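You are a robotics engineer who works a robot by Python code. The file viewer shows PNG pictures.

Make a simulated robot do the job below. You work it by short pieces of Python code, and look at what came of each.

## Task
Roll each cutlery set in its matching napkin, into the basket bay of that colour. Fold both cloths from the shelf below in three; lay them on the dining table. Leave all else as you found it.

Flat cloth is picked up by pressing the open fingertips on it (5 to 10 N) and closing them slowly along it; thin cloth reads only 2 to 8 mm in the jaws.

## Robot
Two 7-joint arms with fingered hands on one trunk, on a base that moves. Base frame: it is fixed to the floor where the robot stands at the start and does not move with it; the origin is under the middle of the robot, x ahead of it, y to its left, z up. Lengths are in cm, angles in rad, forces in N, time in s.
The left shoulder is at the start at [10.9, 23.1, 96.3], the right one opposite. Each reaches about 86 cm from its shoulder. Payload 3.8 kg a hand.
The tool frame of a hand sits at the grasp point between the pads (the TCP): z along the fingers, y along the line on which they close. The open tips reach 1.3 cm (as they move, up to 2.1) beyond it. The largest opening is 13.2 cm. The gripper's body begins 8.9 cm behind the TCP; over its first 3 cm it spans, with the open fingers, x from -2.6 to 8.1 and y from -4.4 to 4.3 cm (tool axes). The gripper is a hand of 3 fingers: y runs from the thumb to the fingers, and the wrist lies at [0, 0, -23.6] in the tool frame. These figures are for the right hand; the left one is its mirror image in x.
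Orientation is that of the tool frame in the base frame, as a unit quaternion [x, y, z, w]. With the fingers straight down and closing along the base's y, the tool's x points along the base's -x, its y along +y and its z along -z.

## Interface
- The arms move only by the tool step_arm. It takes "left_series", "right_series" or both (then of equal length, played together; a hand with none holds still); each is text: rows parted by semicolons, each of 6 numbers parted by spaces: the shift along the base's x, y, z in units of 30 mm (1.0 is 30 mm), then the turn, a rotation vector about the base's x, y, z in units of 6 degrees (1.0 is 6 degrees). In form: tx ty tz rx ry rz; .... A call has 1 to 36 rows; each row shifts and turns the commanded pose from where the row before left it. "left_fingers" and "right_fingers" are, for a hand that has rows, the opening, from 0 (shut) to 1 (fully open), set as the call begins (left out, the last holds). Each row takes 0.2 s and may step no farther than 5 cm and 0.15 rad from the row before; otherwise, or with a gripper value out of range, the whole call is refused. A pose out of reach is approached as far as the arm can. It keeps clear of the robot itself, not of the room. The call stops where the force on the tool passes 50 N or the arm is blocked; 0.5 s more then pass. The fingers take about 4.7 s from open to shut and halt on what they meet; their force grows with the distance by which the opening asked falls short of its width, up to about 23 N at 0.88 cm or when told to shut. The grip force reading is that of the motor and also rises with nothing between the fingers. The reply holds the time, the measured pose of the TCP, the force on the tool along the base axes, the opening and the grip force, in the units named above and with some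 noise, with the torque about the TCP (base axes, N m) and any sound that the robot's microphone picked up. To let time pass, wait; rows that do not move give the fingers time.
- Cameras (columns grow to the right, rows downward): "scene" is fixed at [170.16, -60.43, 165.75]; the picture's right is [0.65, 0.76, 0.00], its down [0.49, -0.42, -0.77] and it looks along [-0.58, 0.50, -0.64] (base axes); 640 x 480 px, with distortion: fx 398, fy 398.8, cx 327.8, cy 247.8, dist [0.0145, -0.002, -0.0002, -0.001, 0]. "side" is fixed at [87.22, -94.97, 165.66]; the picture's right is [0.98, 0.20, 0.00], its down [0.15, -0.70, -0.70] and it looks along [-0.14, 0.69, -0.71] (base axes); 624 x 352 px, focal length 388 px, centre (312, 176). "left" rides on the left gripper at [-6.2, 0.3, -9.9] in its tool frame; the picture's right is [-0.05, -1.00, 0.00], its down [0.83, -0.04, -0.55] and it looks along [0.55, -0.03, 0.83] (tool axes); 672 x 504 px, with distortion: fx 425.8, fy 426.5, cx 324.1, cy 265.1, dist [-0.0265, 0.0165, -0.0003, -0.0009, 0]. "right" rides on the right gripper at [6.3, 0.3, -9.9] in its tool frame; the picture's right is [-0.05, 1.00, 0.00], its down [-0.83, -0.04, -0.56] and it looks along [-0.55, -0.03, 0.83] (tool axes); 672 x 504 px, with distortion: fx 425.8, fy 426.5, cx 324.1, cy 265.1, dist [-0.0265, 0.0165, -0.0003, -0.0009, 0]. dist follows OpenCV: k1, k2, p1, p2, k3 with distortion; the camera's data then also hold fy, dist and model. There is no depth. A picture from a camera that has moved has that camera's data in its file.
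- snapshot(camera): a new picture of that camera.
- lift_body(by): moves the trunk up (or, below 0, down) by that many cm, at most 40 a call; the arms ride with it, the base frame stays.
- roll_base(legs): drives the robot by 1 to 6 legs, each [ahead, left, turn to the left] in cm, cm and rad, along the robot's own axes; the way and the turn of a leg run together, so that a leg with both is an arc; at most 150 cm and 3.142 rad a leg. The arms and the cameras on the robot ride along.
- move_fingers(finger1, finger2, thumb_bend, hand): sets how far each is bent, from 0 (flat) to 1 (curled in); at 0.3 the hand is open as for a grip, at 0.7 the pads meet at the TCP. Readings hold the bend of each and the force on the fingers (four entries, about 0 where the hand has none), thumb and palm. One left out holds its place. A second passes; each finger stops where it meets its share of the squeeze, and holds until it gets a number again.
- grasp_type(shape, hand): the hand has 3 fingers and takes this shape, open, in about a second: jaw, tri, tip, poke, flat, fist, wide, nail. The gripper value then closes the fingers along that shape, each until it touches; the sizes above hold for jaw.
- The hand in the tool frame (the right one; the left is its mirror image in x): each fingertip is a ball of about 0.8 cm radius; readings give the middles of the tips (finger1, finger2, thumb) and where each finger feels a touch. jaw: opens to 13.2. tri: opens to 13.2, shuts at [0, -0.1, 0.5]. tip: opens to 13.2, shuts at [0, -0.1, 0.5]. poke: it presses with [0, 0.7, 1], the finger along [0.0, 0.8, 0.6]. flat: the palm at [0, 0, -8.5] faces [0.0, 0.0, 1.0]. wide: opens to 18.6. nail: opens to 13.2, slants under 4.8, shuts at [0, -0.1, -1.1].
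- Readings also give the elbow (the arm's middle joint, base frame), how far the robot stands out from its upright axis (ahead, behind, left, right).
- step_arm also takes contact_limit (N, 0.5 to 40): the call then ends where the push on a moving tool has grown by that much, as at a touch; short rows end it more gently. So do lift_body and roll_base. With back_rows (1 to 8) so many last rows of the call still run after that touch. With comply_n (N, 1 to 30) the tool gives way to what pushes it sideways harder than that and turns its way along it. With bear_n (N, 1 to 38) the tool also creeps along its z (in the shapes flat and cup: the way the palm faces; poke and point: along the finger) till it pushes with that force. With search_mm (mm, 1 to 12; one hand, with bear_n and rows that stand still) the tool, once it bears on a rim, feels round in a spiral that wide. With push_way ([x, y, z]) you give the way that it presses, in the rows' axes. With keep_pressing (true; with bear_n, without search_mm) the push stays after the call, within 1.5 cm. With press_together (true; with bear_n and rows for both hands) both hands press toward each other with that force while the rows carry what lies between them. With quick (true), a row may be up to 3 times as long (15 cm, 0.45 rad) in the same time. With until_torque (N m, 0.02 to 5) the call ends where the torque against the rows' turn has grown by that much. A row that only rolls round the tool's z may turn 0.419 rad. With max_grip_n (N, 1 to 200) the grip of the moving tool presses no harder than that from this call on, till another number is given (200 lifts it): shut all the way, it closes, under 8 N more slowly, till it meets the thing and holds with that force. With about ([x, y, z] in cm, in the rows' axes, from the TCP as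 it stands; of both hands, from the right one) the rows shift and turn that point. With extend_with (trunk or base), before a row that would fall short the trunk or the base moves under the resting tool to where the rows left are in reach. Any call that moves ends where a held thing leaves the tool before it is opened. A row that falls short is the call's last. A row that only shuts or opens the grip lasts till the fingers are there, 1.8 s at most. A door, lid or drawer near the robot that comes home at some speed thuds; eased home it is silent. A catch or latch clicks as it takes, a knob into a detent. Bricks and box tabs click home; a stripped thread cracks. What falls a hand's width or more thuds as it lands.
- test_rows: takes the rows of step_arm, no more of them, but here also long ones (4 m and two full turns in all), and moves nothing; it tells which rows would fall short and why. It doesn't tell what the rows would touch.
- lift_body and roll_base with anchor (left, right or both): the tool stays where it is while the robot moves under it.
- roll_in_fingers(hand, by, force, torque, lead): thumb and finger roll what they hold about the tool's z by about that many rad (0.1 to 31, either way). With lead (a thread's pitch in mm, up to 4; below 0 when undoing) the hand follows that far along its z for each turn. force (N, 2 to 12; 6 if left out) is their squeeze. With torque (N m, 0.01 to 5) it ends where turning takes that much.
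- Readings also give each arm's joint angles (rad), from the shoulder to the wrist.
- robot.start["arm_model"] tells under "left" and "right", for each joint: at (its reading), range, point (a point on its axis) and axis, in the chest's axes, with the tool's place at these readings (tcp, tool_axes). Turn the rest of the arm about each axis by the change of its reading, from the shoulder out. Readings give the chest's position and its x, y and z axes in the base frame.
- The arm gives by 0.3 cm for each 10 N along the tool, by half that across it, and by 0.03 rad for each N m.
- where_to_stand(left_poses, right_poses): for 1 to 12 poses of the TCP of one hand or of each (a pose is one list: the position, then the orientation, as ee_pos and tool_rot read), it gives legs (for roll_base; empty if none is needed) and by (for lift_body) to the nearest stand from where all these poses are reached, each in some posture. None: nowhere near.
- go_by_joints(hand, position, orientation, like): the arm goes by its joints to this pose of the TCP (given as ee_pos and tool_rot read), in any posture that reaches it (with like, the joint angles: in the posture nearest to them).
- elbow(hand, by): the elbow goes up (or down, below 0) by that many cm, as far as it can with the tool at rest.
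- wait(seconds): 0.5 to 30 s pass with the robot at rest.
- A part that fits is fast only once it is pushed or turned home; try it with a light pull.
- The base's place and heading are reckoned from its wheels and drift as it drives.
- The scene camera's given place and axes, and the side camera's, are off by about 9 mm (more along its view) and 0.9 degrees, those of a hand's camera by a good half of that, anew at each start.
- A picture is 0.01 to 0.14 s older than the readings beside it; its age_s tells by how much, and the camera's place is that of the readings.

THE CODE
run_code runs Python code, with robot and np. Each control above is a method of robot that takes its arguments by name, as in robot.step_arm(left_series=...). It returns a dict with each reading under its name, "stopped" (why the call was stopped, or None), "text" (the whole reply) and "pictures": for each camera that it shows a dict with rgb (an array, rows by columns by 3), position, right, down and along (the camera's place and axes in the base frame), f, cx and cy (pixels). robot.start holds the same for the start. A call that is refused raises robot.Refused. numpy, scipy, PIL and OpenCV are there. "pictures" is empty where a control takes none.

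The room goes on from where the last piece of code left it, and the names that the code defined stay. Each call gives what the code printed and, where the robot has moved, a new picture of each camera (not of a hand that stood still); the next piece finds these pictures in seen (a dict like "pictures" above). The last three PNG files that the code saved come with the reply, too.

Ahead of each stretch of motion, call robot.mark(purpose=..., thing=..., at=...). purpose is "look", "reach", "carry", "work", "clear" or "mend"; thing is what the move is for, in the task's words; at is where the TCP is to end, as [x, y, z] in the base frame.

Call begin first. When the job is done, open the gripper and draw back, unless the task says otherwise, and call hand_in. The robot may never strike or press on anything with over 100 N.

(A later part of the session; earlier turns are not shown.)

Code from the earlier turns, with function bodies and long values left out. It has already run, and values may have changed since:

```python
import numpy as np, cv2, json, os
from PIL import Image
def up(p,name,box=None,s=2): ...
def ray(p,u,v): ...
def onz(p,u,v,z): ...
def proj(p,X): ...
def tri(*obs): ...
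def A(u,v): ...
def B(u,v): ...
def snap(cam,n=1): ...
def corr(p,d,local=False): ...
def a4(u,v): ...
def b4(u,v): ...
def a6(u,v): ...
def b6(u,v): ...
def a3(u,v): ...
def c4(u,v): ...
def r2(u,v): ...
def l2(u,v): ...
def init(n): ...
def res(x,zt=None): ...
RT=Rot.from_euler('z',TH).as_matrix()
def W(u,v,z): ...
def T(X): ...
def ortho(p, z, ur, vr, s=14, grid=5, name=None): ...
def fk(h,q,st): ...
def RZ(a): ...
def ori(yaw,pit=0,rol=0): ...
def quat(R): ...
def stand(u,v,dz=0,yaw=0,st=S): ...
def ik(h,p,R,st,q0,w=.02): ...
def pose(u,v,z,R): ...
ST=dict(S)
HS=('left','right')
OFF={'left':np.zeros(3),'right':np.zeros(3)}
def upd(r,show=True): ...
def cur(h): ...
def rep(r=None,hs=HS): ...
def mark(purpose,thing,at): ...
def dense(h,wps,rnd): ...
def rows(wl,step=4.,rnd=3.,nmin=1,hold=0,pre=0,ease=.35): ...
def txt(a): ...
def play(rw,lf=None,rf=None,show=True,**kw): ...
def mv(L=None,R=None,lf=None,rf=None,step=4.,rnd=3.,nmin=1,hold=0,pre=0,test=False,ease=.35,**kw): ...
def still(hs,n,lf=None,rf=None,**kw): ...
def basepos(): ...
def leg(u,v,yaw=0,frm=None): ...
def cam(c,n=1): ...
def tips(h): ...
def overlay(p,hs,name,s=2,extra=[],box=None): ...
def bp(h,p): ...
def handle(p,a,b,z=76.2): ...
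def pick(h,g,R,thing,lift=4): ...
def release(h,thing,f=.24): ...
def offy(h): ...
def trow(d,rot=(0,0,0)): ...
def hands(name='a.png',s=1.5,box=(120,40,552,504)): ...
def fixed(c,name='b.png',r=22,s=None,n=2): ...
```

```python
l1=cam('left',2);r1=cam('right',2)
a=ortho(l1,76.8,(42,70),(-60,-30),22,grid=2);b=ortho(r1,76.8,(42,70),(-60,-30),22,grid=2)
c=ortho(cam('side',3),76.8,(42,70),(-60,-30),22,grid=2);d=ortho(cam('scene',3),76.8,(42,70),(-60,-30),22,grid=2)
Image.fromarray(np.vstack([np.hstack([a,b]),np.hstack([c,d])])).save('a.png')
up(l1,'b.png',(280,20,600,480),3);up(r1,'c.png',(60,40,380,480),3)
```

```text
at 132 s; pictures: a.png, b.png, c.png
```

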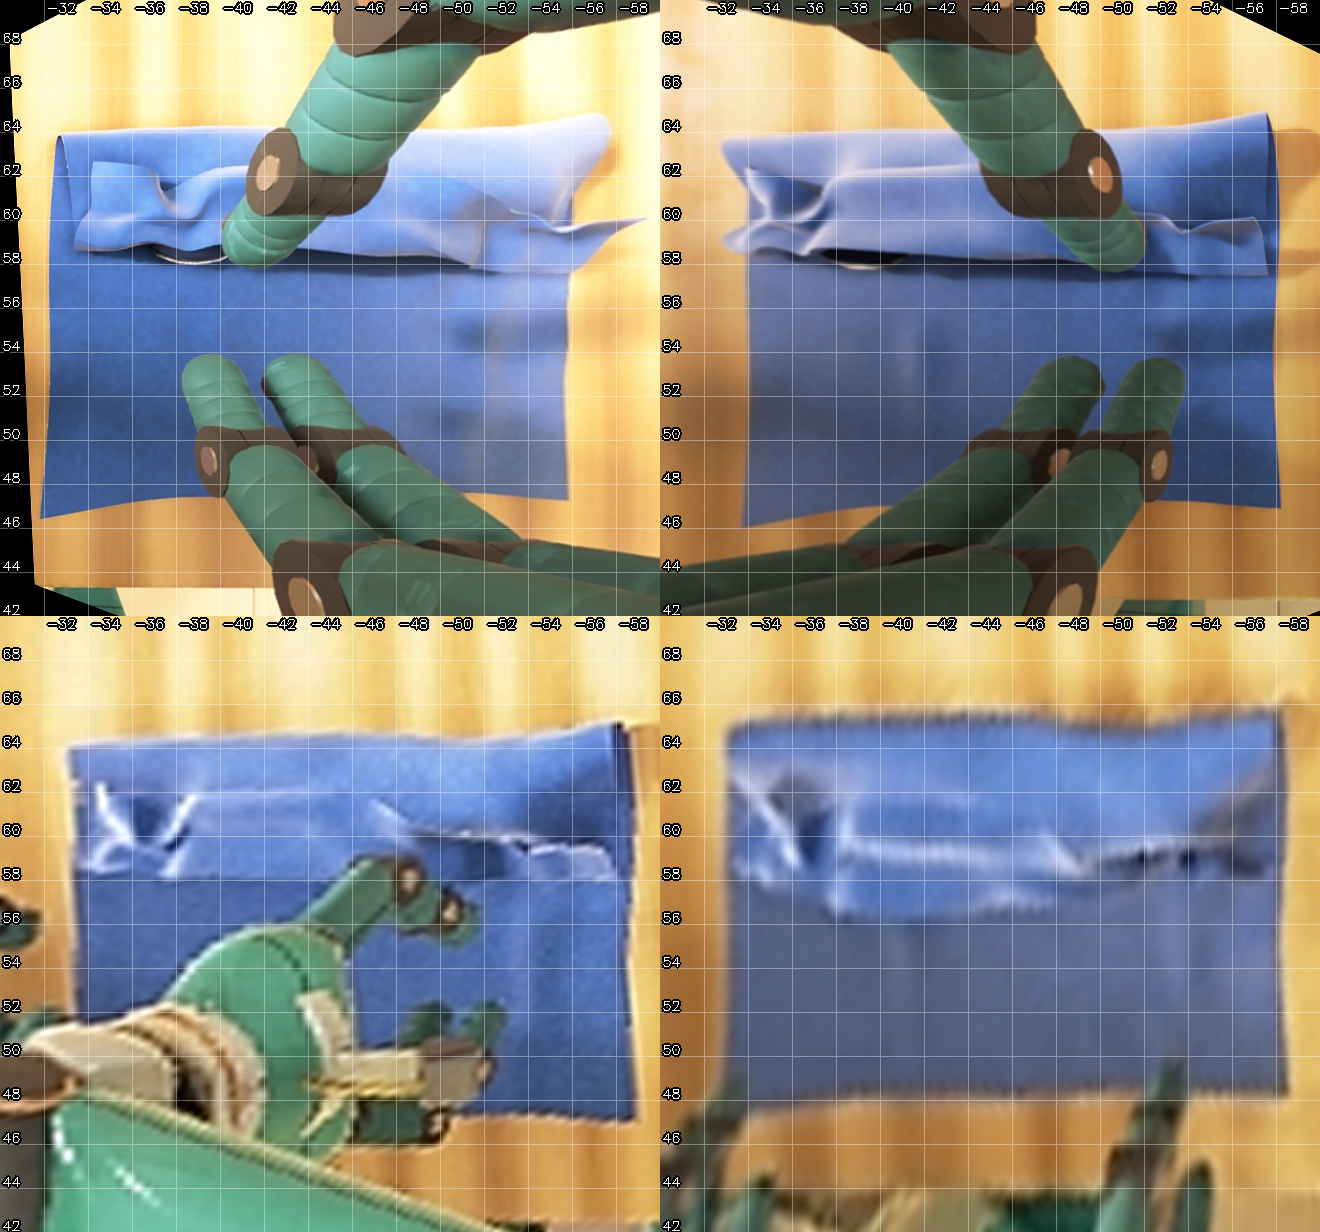

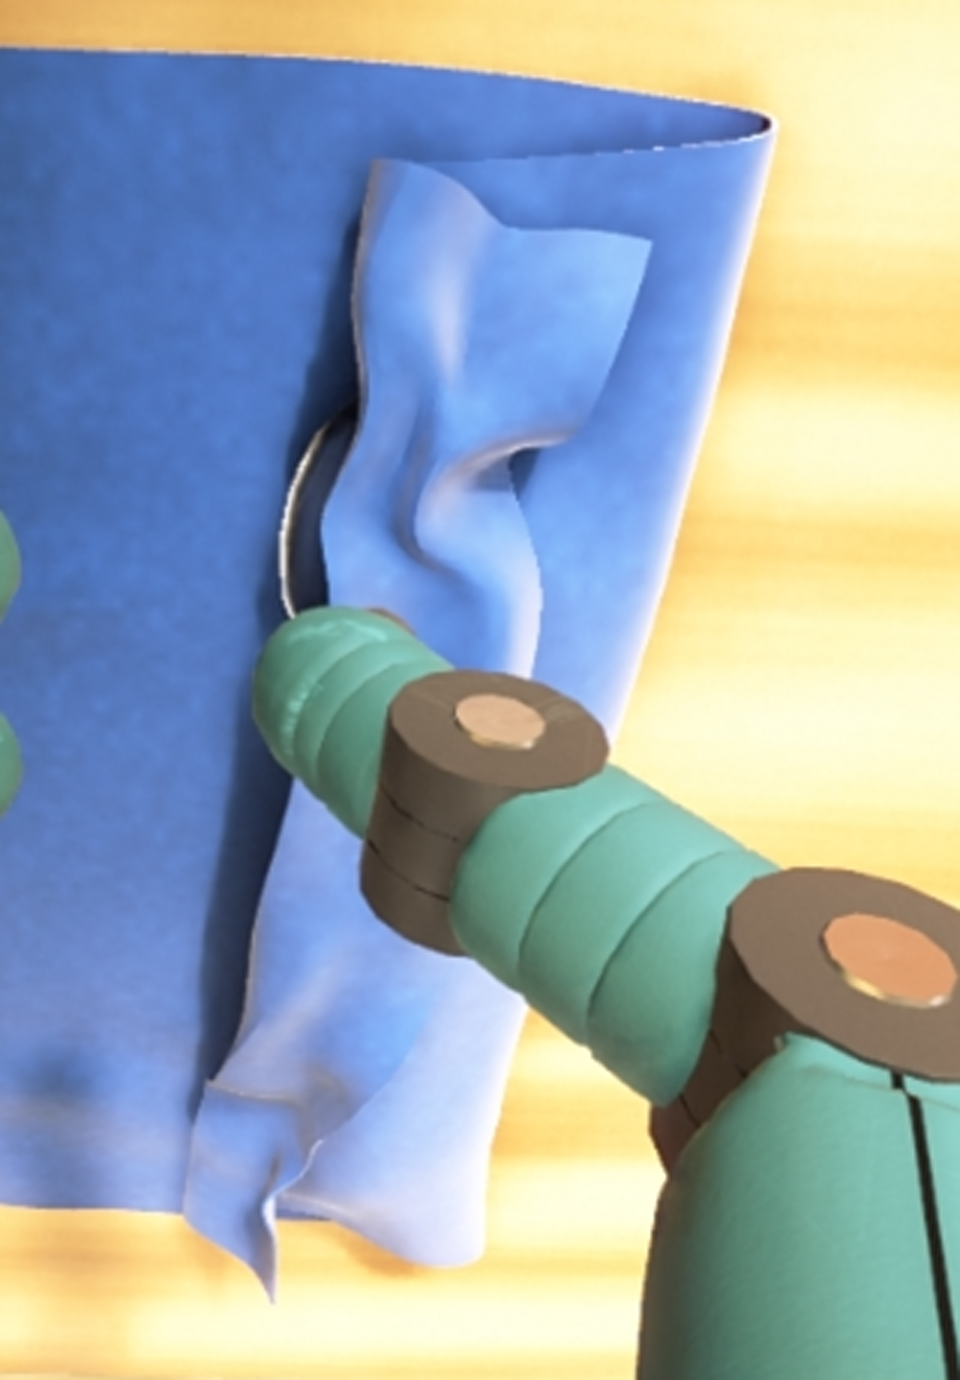

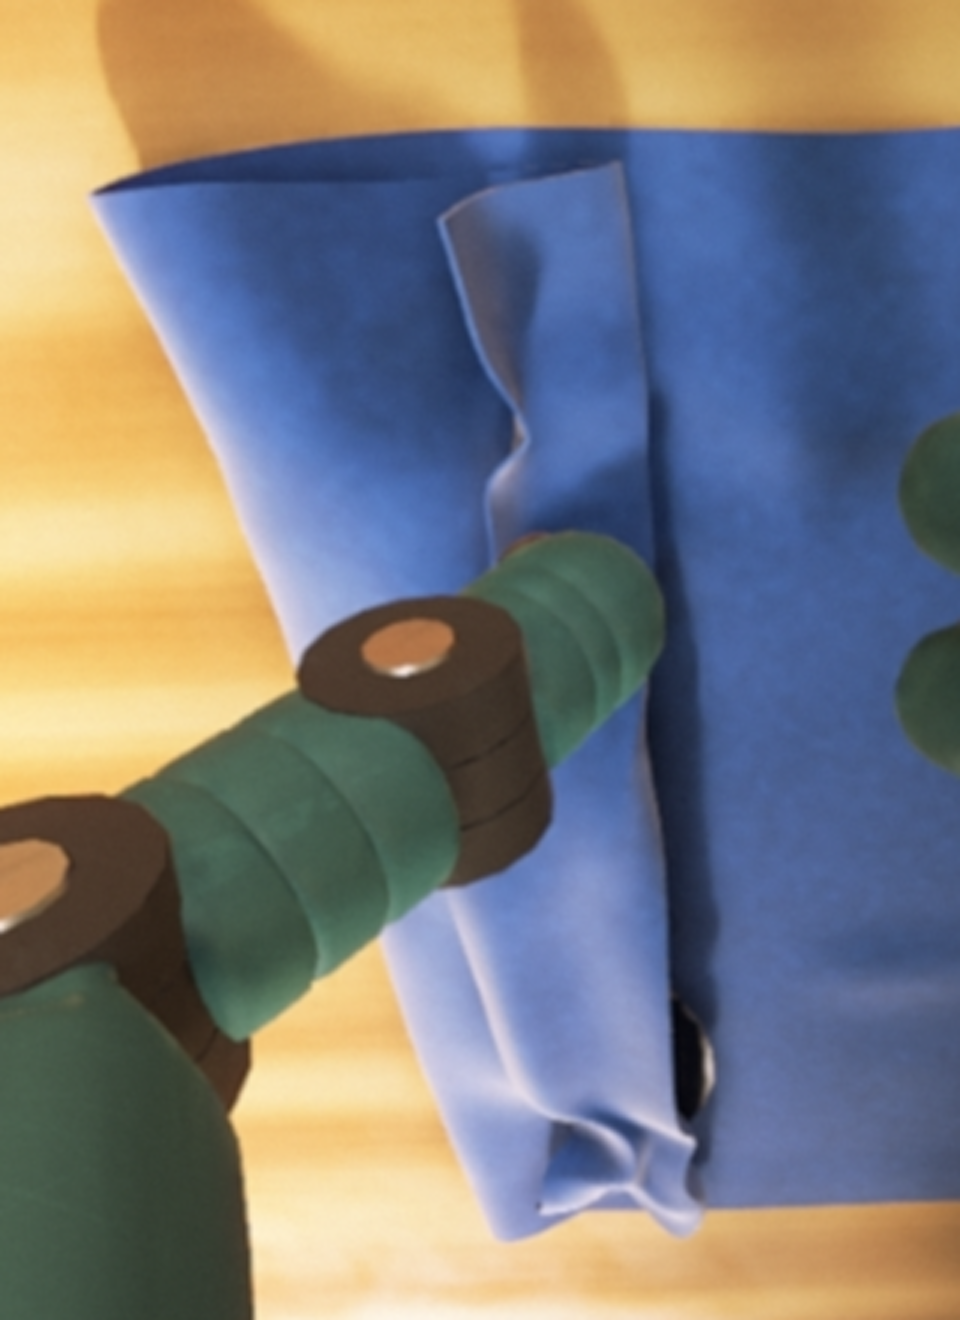

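```python
qq=np.array([2.5,.9,-1.6,1.6,-1.25,1.4,1.2])
for su,sv,dz in[(8,-45,0),(12,-45,0),(15,-45,0),(12,-45,10)]:
    st=stand(su,sv,dz);print('stand',su,sv,dz)
    for ub in (60,54):
        q=qq.copy();out=[]
        for pit in(-60,-50,-40,-30,0,30,45,55,65):
            q,e=ik('right',W(ub,-51,77),ori(0,pit),st,qq,.05);out.append('%d:%.1f(%.1f,%.1f,%.1f)'%(pit,e,q[3],q[5],q[6]))
        print('  ',ub,' '.join(out))
# finger geometry from the hand camera: joint caps of the thumb, two views
for h,p,uvs in[('left',l1,[(446,261),(574,339)]),('right',r1,[(196,255),(60,335)])]:
    tp,R=cur(h)
    for uv in uvs:
        o,d=ray(p,*uv);o=R.T@(o-RT@tp);d=R.T@d;xx=-1.0 if h=='left' else 1.0;print(h,(o+d*(xx-o[0])/d[0]).round(2))
print(ST['left_fingertips'])
```

```text
stand 8 -45 0
   60 -60:4.0(0.8,2.0,0.4) -50:0.8(0.7,2.0,0.4) -40:0.0(0.9,2.0,0.8) -30:0.0(1.1,1.8,0.9) 0:0.0(1.7,1.4,1.3) 30:0.0(2.2,1.4,1.8) 45:0.0(2.3,1.5,2.0) 55:0.0(2.4,1.7,2.2) 65:0.0(2.4,1.8,2.3)
   54 -60:0.0(0.9,2.0,0.7) -50:0.0(1.1,1.9,0.9) -40:0.0(1.3,1.8,1.0) -30:0.0(1.5,1.7,1.1) 0:0.0(2.0,1.3,1.4) 30:0.0(2.4,1.5,2.0) 45:0.0(2.5,1.2,2.6) 55:1.1(2.5,1.3,2.8) 65:1.3(2.5,1.6,3.0)
stand 12 -45 0
   60 -60:1.1(0.8,2.0,0.5) -50:0.0(1.0,2.0,0.9) -40:0.0(1.2,1.9,1.0) -30:0.0(1.4,1.7,1.0) 0:0.0(1.9,1.4,1.4) 30:0.0(2.3,1.4,1.9) 45:0.0(2.5,1.6,2.1) 55:0.0(2.5,1.4,2.7) 65:0.2(2.5,1.5,3.0)
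   54 -60:0.0(1.2,1.9,1.0) -50:0.0(1.4,1.8,1.1) -40:0.0(1.5,1.7,1.1) -30:0.0(1.7,1.6,1.2) 0:0.0(2.1,1.3,1.6) 30:0.0(2.5,1.5,2.1) 45:2.3(2.5,1.2,2.6) 55:3.1(2.5,1.4,2.9) 65:3.1(2.5,1.8,3.0)
stand 15 -45 0
   60 -60:0.0(1.0,2.0,0.8) -50:0.0(1.2,1.9,1.0) -40:0.0(1.4,1.8,1.0) -30:0.0(1.5,1.6,1.1) 0:0.0(2.0,1.3,1.5) 30:0.0(2.4,1.5,2.0) 45:0.6(2.5,1.2,2.6) 55:1.7(2.5,1.4,2.8) 65:1.8(2.5,1.6,3.0)
   54 -60:0.0(1.4,1.9,1.1) -50:0.0(1.5,1.7,1.1) -40:0.0(1.7,1.6,1.2) -30:0.0(1.8,1.5,1.3) 0:0.0(2.2,1.3,1.7) 30:1.4(2.5,1.1,2.3) 45:3.8(2.5,1.3,2.7) 55:4.3(2.5,1.5,2.9) 65:4.0(2.5,2.0,3.0)
stand 12 -45 10
   60 -60:0.8(0.6,2.0,0.4) -50:0.0(0.8,1.9,0.8) -40:0.0(1.1,1.7,0.9) -30:0.0(1.3,1.6,1.0) 0:0.0(1.9,1.2,1.4) 30:0.0(2.3,1.4,2.0) 45:0.0(2.4,1.7,2.2) 55:0.0(2.4,1.8,2.4) 65:0.0(2.3,1.9,2.5)
   54 -60:0.0(1.1,1.9,0.9) -50:0.0(1.3,1.7,1.0) -40:0.0(1.5,1.6,1.0) -30:0.0(1.6,1.4,1.1) 0:0.0(2.1,1.2,1.7) 30:0.0(2.4,1.6,2.2) 45:0.0(2.5,1.5,2.8) 55:0.0(2.5,1.9,2.6) 65:0.3(2.4,2.0,3.0)
left [-1.  -3.  -1.5]
left [-1.   -4.88 -4.11]
right [ 1.   -2.82 -1.5 ]
right [ 1.   -4.71 -4.17]
[[-1.2, 1.9, 0.43], [1.22, 1.93, 0.55], [0.0, -2.03, 0.35]]
at 132 s; pictures: none, as the robot has not moved
```

```python
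mark('reach','blue napkin',(55.5,-37,85))
r=upd(robot.roll_base(legs=[leg(9.5,-45)],anchor='both'));print(basepos())
l2_=cam('left',2);r2_=cam('right',2)
def shift_est(pa,pb,z,ur,vr,s=12):
    a=ortho(pa,z,ur,vr,s,grid=0).astype(np.float32);b=ortho(pb,z,ur,vr,s,grid=0).astype(np.float32)
    return a,b
for nm,p,q,uvs in[('left',l1,l2_,[(85,13)]),('right',r1,r2_,[(532,66)])]:
    print(nm,[T(onz(p,*uv,75.45)).round(2) for uv in uvs])
a=ortho(l2_,75.45,(40,68),(-60,-30),22,grid=2);b=ortho(r2_,75.45,(40,68),(-60,-30),22,grid=2)
c=ortho(l1,75.45,(40,68),(-60,-30),22,grid=2);d=ortho(r1,75.45,(40,68),(-60,-30),22,grid=2)
Image.fromarray(np.vstack([np.hstack([a,b]),np.hstack([c,d])])).save('a.png')
```

```text
t 136.5 stopped: None {}
  l [ 55.5  -37.56  85.04] F [-0.1  0.2 -0.1] gap 2.34 grip 0.0 ff [0.1, 0.1, 0.1, 0.0, 0.0, 0.1] q [ 2.5   1.06 -1.46  1.91 -1.18  1.56  1.39]
  r [ 55.36 -55.61  85.05] F [-0.3  0.1  0.6] gap 2.32 grip 0.0 ff [0.1, 0.0, 0.0, 0.1, 0.1, 0.0] q [ 2.46  1.15 -1.43  1.96 -1.2   1.58  1.34]
(array([  9.7, -45.2]), np.float64(-0.63))
left [array([ 45.82, -31.93,  75.45])]
right [array([ 46.36, -57.97,  75.45])]
at 136 s; pictures: scene, right, left, side, a.png
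```

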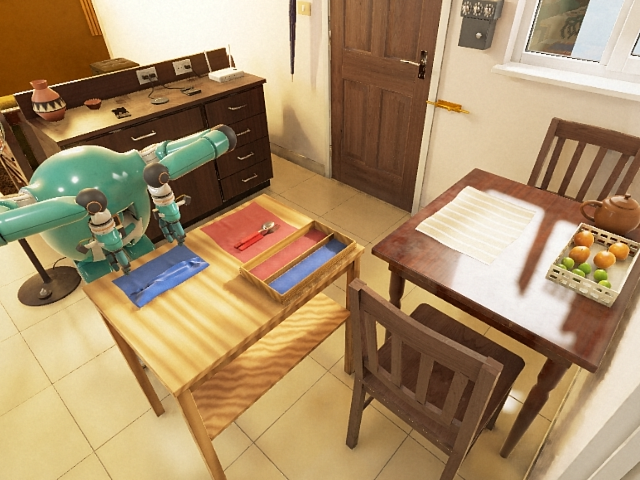

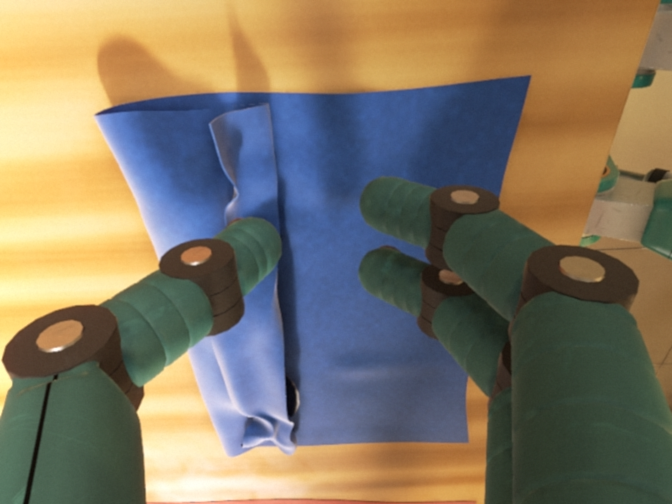

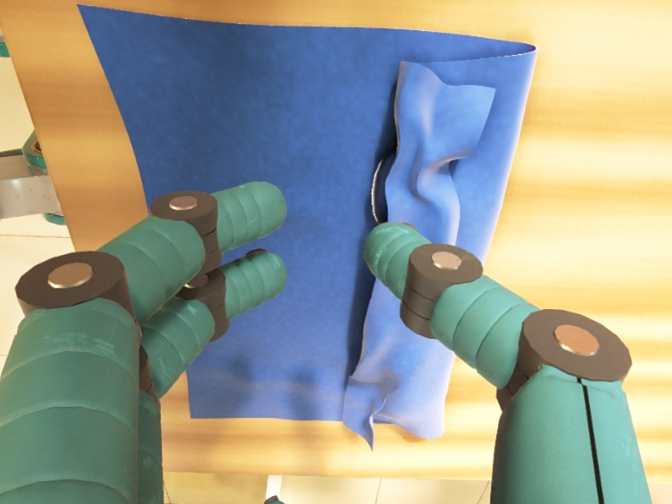

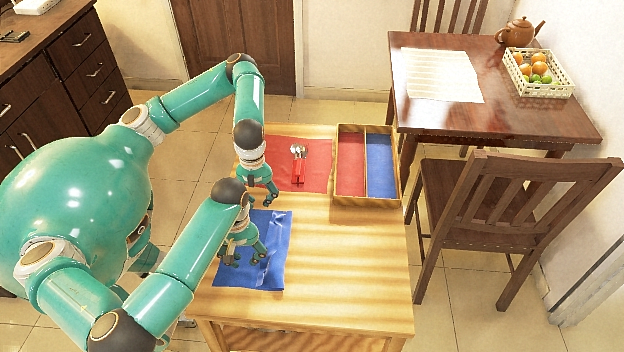

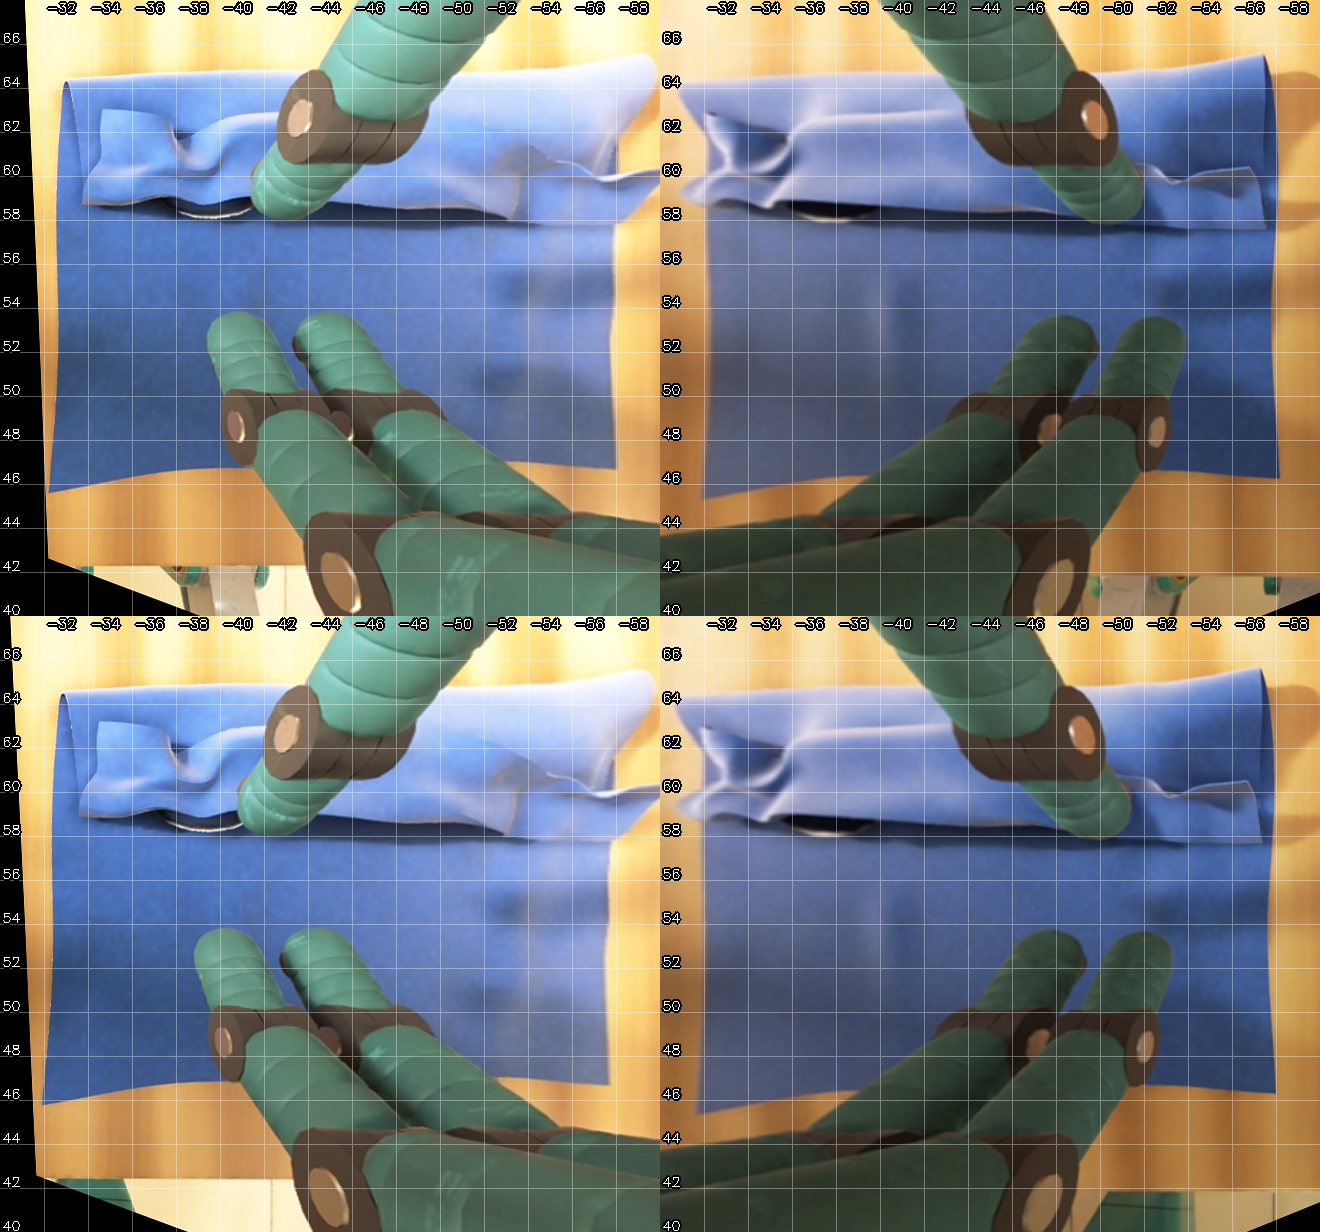

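```python
for h in HS:OFF[h]=OFF[h]+[0,-.15,0]
mark('reach','blue napkin',(48.2,-37.5,77.1))
r=mv(L=[((49,-37.5,80),ori(0)),((48.25,-37.5,77.3),ori(0))],R=[((49,-52,80),ori(0)),((48.15,-52,77.5),ori(0))],step=3,show=False)
r=still(HS,4,bear_n=6)
hands('a.png')
mark('work','blue napkin',(49.7,-37.5,77.1))
a=np.array([trow((.35,0,0))]*4+[np.zeros(6)]*3)
r=play({'left':a,'right':a},lf=0,rf=0,bear_n=6)
hands('b.png')
pl,_=cur('left');pr,_=cur('right')
r=mv(L=[pl+[.3,-.1,2.8]],R=[pr+[.3,.1,2.8]],step=1)
```

```text
t 139.0 stopped: None {}
  l [ 48.18 -37.54  77.12] F [-1.2 -0.2  6.6] gap 2.37 grip 0.1 ff [0.0, 0.0, 0.0, 0.0, 0.0, 0.0] q [ 2.39  1.06 -1.5   2.23 -1.33  1.4   1.67]
  r [ 48.17 -51.99  77.28] F [ 0.6 -1.5  6.6] gap 2.34 grip 0.0 ff [0.4, 1.8, 0.0, 0.0, 0.0, 0.1] q [ 2.37  1.05 -1.47  2.23 -1.34  1.42  1.66]
t 140.9 stopped: None {}
  l [ 49.62 -37.58  77.17] F [ 0.9 -1.1  4.5] gap 0.0 grip 23.5 ff [0.1, 0.1, 0.0, 0.0, 0.0, 0.0] q [ 2.38  1.06 -1.5   2.19 -1.34  1.41  1.63]
  r [ 49.49 -51.9   77.38] F [-0.9  0.9  5.8] gap 0.0 grip 23.3 ff [0.0, 2.2, 0.0, 0.0, 0.1, 0.1] q [ 2.36  1.05 -1.47  2.18 -1.34  1.43  1.61]
t 142.5 stopped: None {}
  l [ 49.9  -37.61  79.81] F [ 0.  -1.6 -0.2] gap 0.0 grip 23.3 ff [0.1, 0.0, 0.0, 0.0, 0.1, 0.1] q [ 2.42  1.07 -1.46  2.16 -1.27  1.45  1.6 ]
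  r [ 49.82 -51.83  79.96] F [-0.2  1.4 -0.1] gap 0.0 grip 23.1 ff [0.0, 0.0, 0.0, 0.0, 0.0, 0.0] q [ 2.4   1.06 -1.43  2.15 -1.27  1.48  1.59]
at 142 s; pictures: scene, right, left, side, a.png, b.png
```

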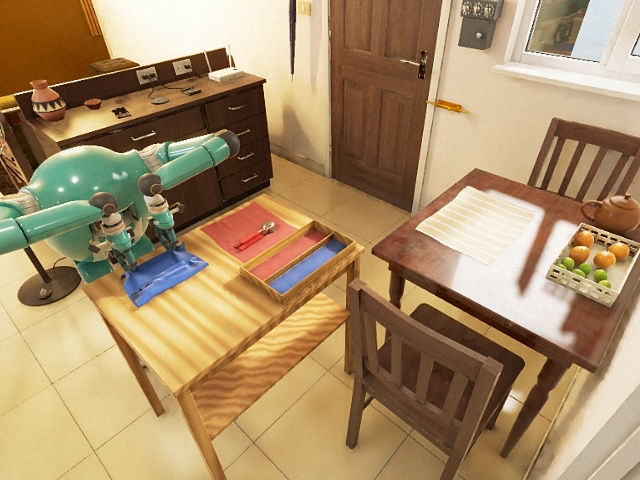

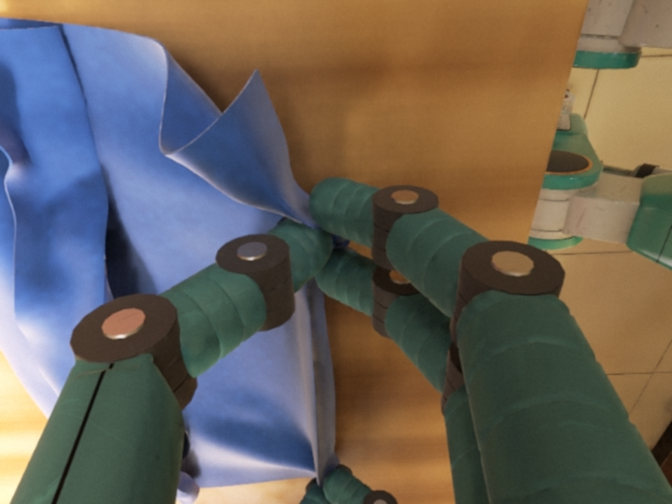

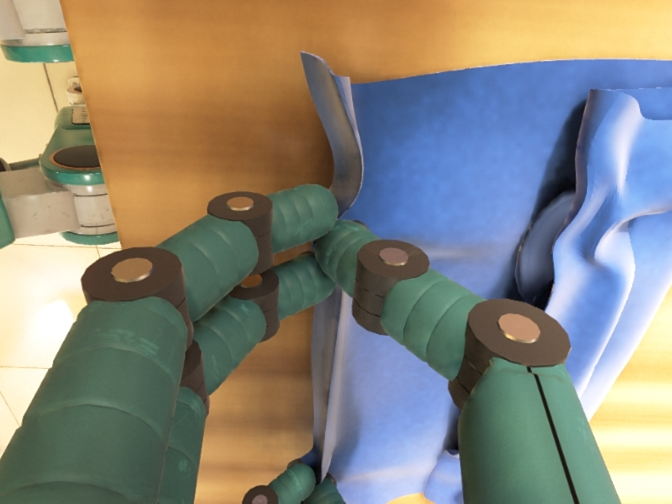

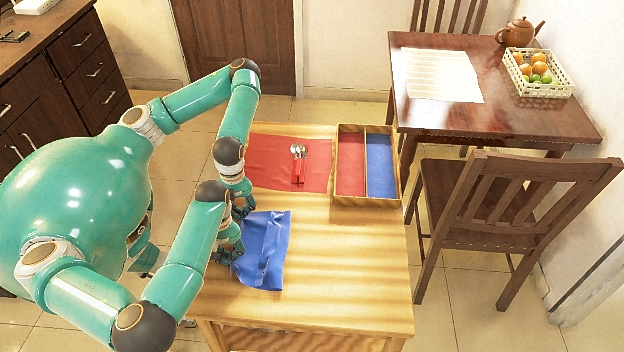

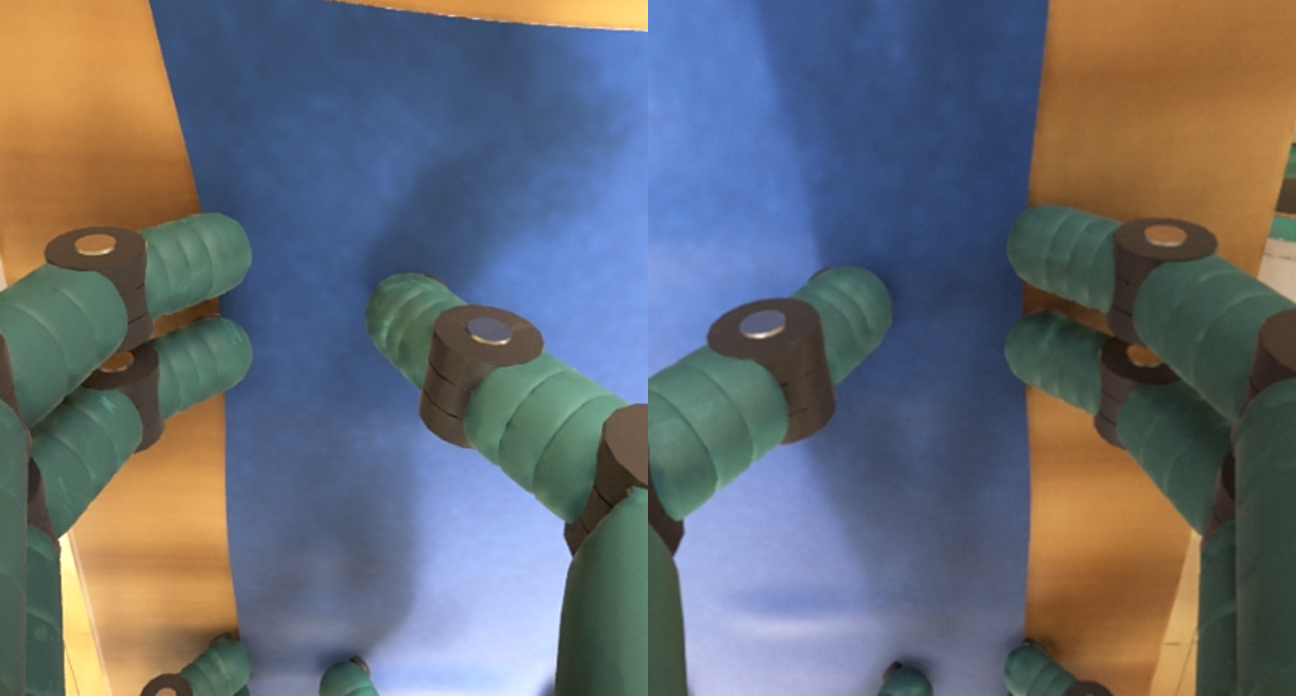

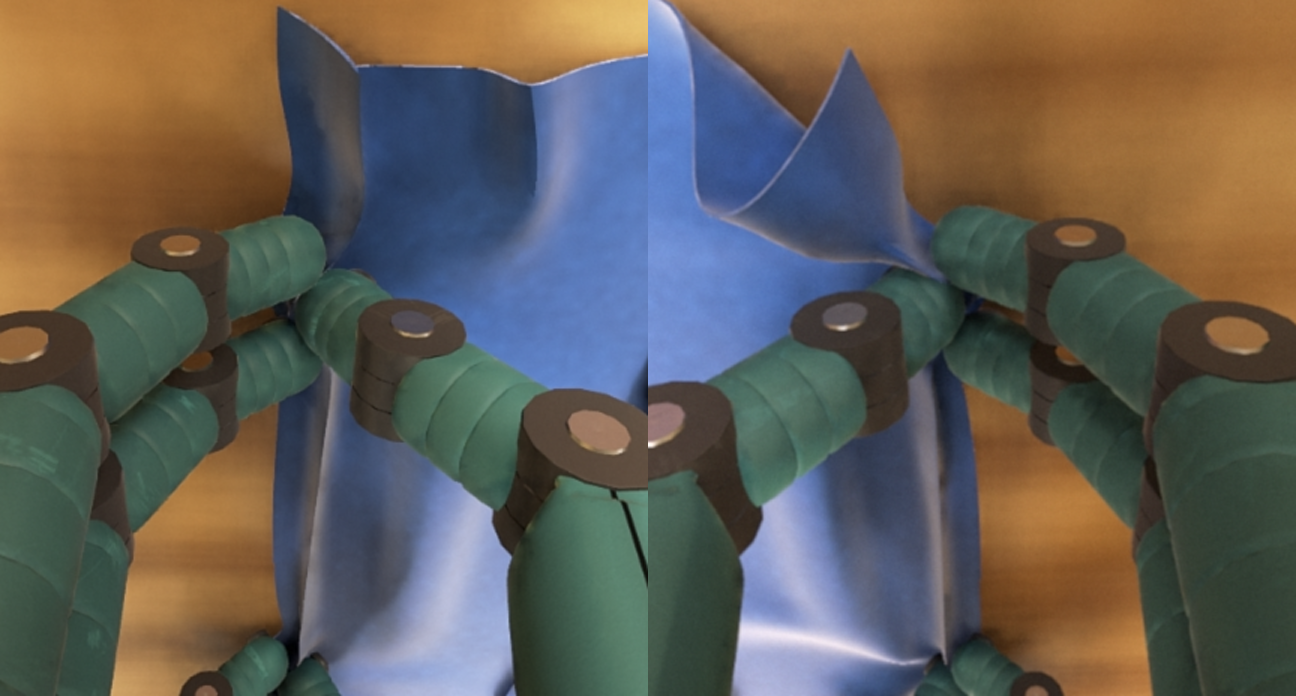

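```python
mark('work','blue napkin',(65.5,-37.7,81.8))
arc=[(52,82.8),(56,85),(61,84.8),(65.5,81.8)]
r=mv(L=[((u,-37.7,z),ori(0)) for u,z in arc],R=[((u-.1,-51.7,z+.15),ori(0)) for u,z in arc],step=1.6,rnd=2.5)
fixed((62,-45,78),r=20)
```

```text
t 146.1 stopped: None {}
  l [ 65.53 -37.72  81.66] F [-0.1 -0.4 -0.1] gap 0.0 grip 23.2 ff [0.1, 0.1, 0.0, 0.1, 0.0, 0.0] q [ 2.38  0.92 -1.48  1.53 -1.3   1.57  1.13]
  r [ 65.49 -51.76  81.86] F [-0.3  0.3  0.2] gap 0.0 grip 23.2 ff [0.0, 0.0, 0.0, 0.0, 0.1, 0.0] q [ 2.37  0.9  -1.45  1.52 -1.31  1.58  1.12]
at 146 s; pictures: scene, right, left, side, b.png
```

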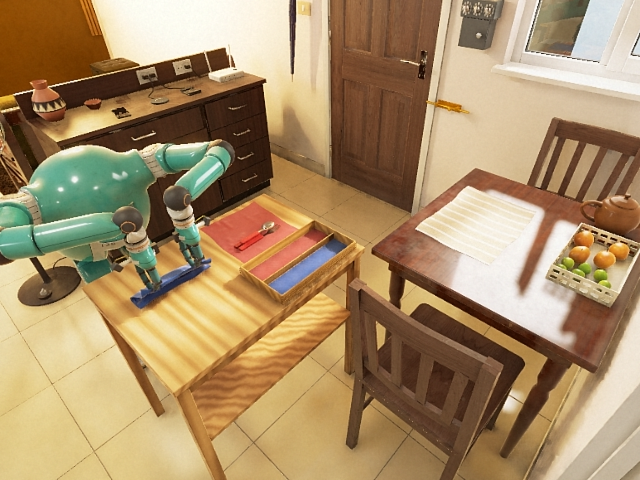

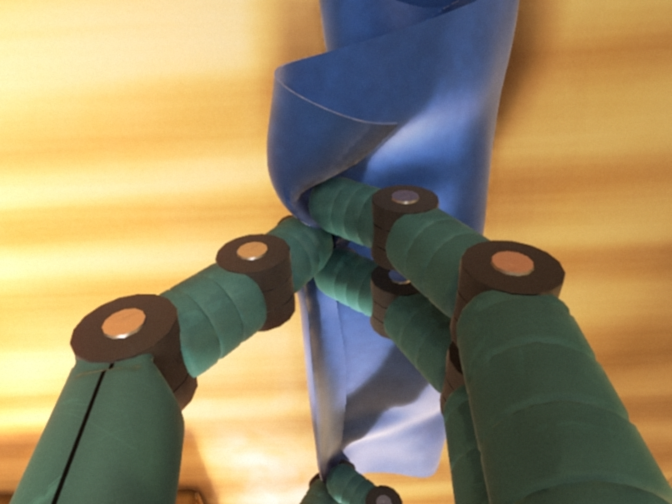

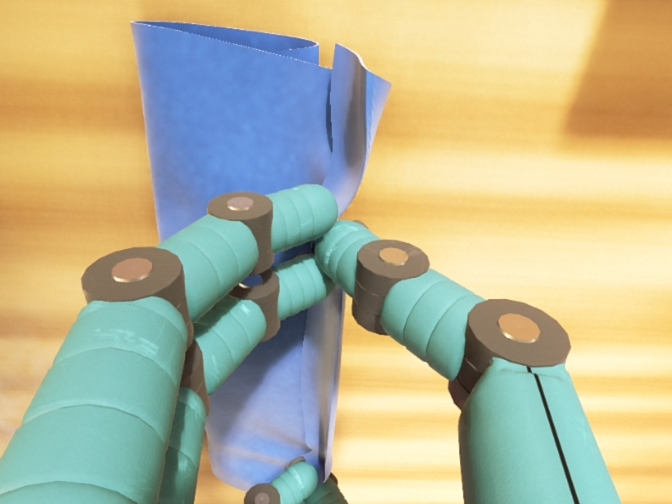

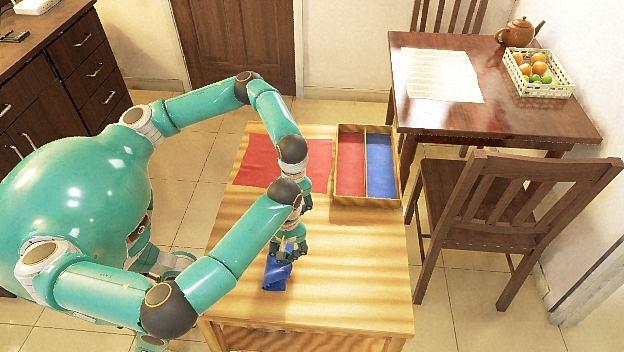

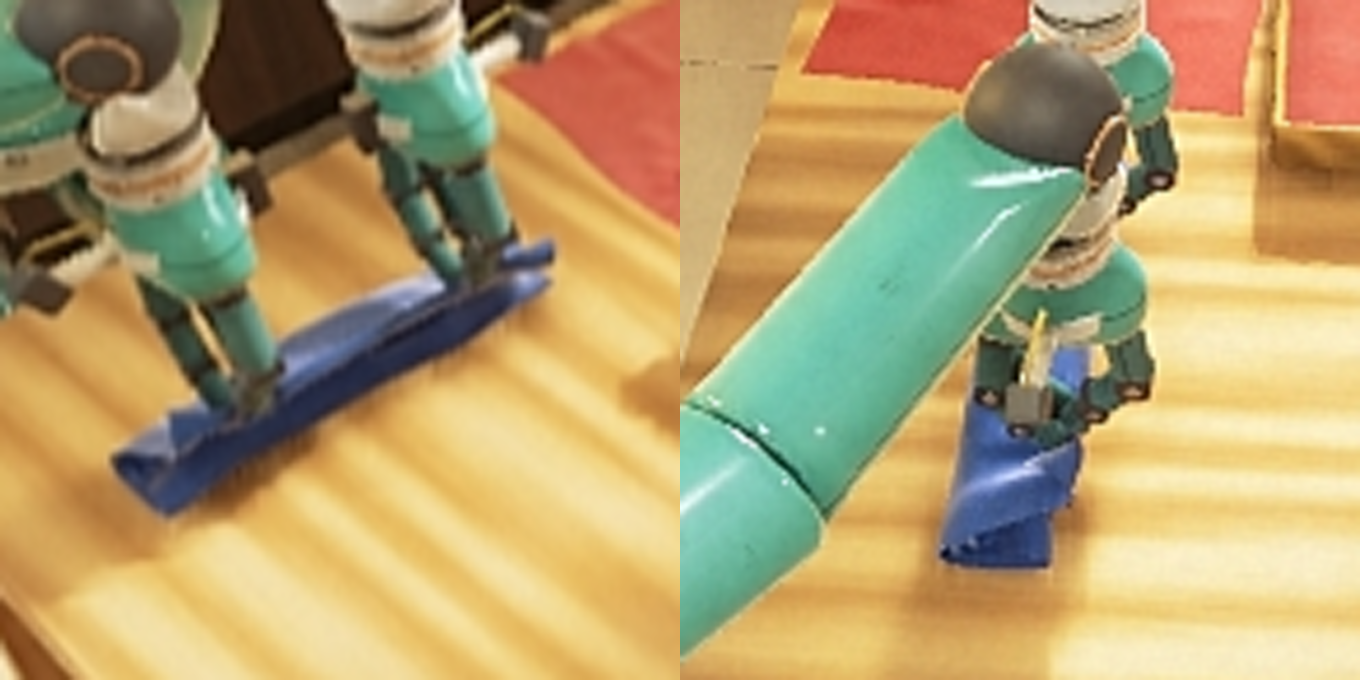

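```python
mark('work','blue napkin',(68.8,-37.7,78.2))
arc=[(68,80),(68.8,78.2)]
r=mv(L=[((u,-37.7,z),ori(0)) for u,z in arc],R=[((u-.1,-51.7,z+.15),ori(0)) for u,z in arc],step=1.1,rnd=1.5)
fixed((64,-45,78),r=20)
l1=cam('left',1);r1=cam('right',1)
a=ortho(l1,76.8,(54,74),(-60,-30),34,grid=2);b=ortho(r1,76.8,(54,74),(-60,-30),34,grid=2);Image.fromarray(np.vstack([a,b])).save('a.png')
```

```text
t 148.1 stopped: None {}
  l [ 68.79 -37.69  78.26] F [-0.2 -0.7 -0.1] gap 0.0 grip 22.9 ff [0.0, 0.1, 0.0, 0.1, 0.0, 0.0] q [ 2.32  0.86 -1.49  1.39 -1.35  1.53  1.04]
  r [ 68.68 -51.72  78.42] F [-0.4  0.4  0. ] gap 0.0 grip 22.8 ff [0.1, 0.0, 0.1, 0.0, 0.1, 0.0] q [ 2.31  0.84 -1.47  1.38 -1.36  1.54  1.02]
at 148 s; pictures: scene, right, left, side, b.png, a.png
```

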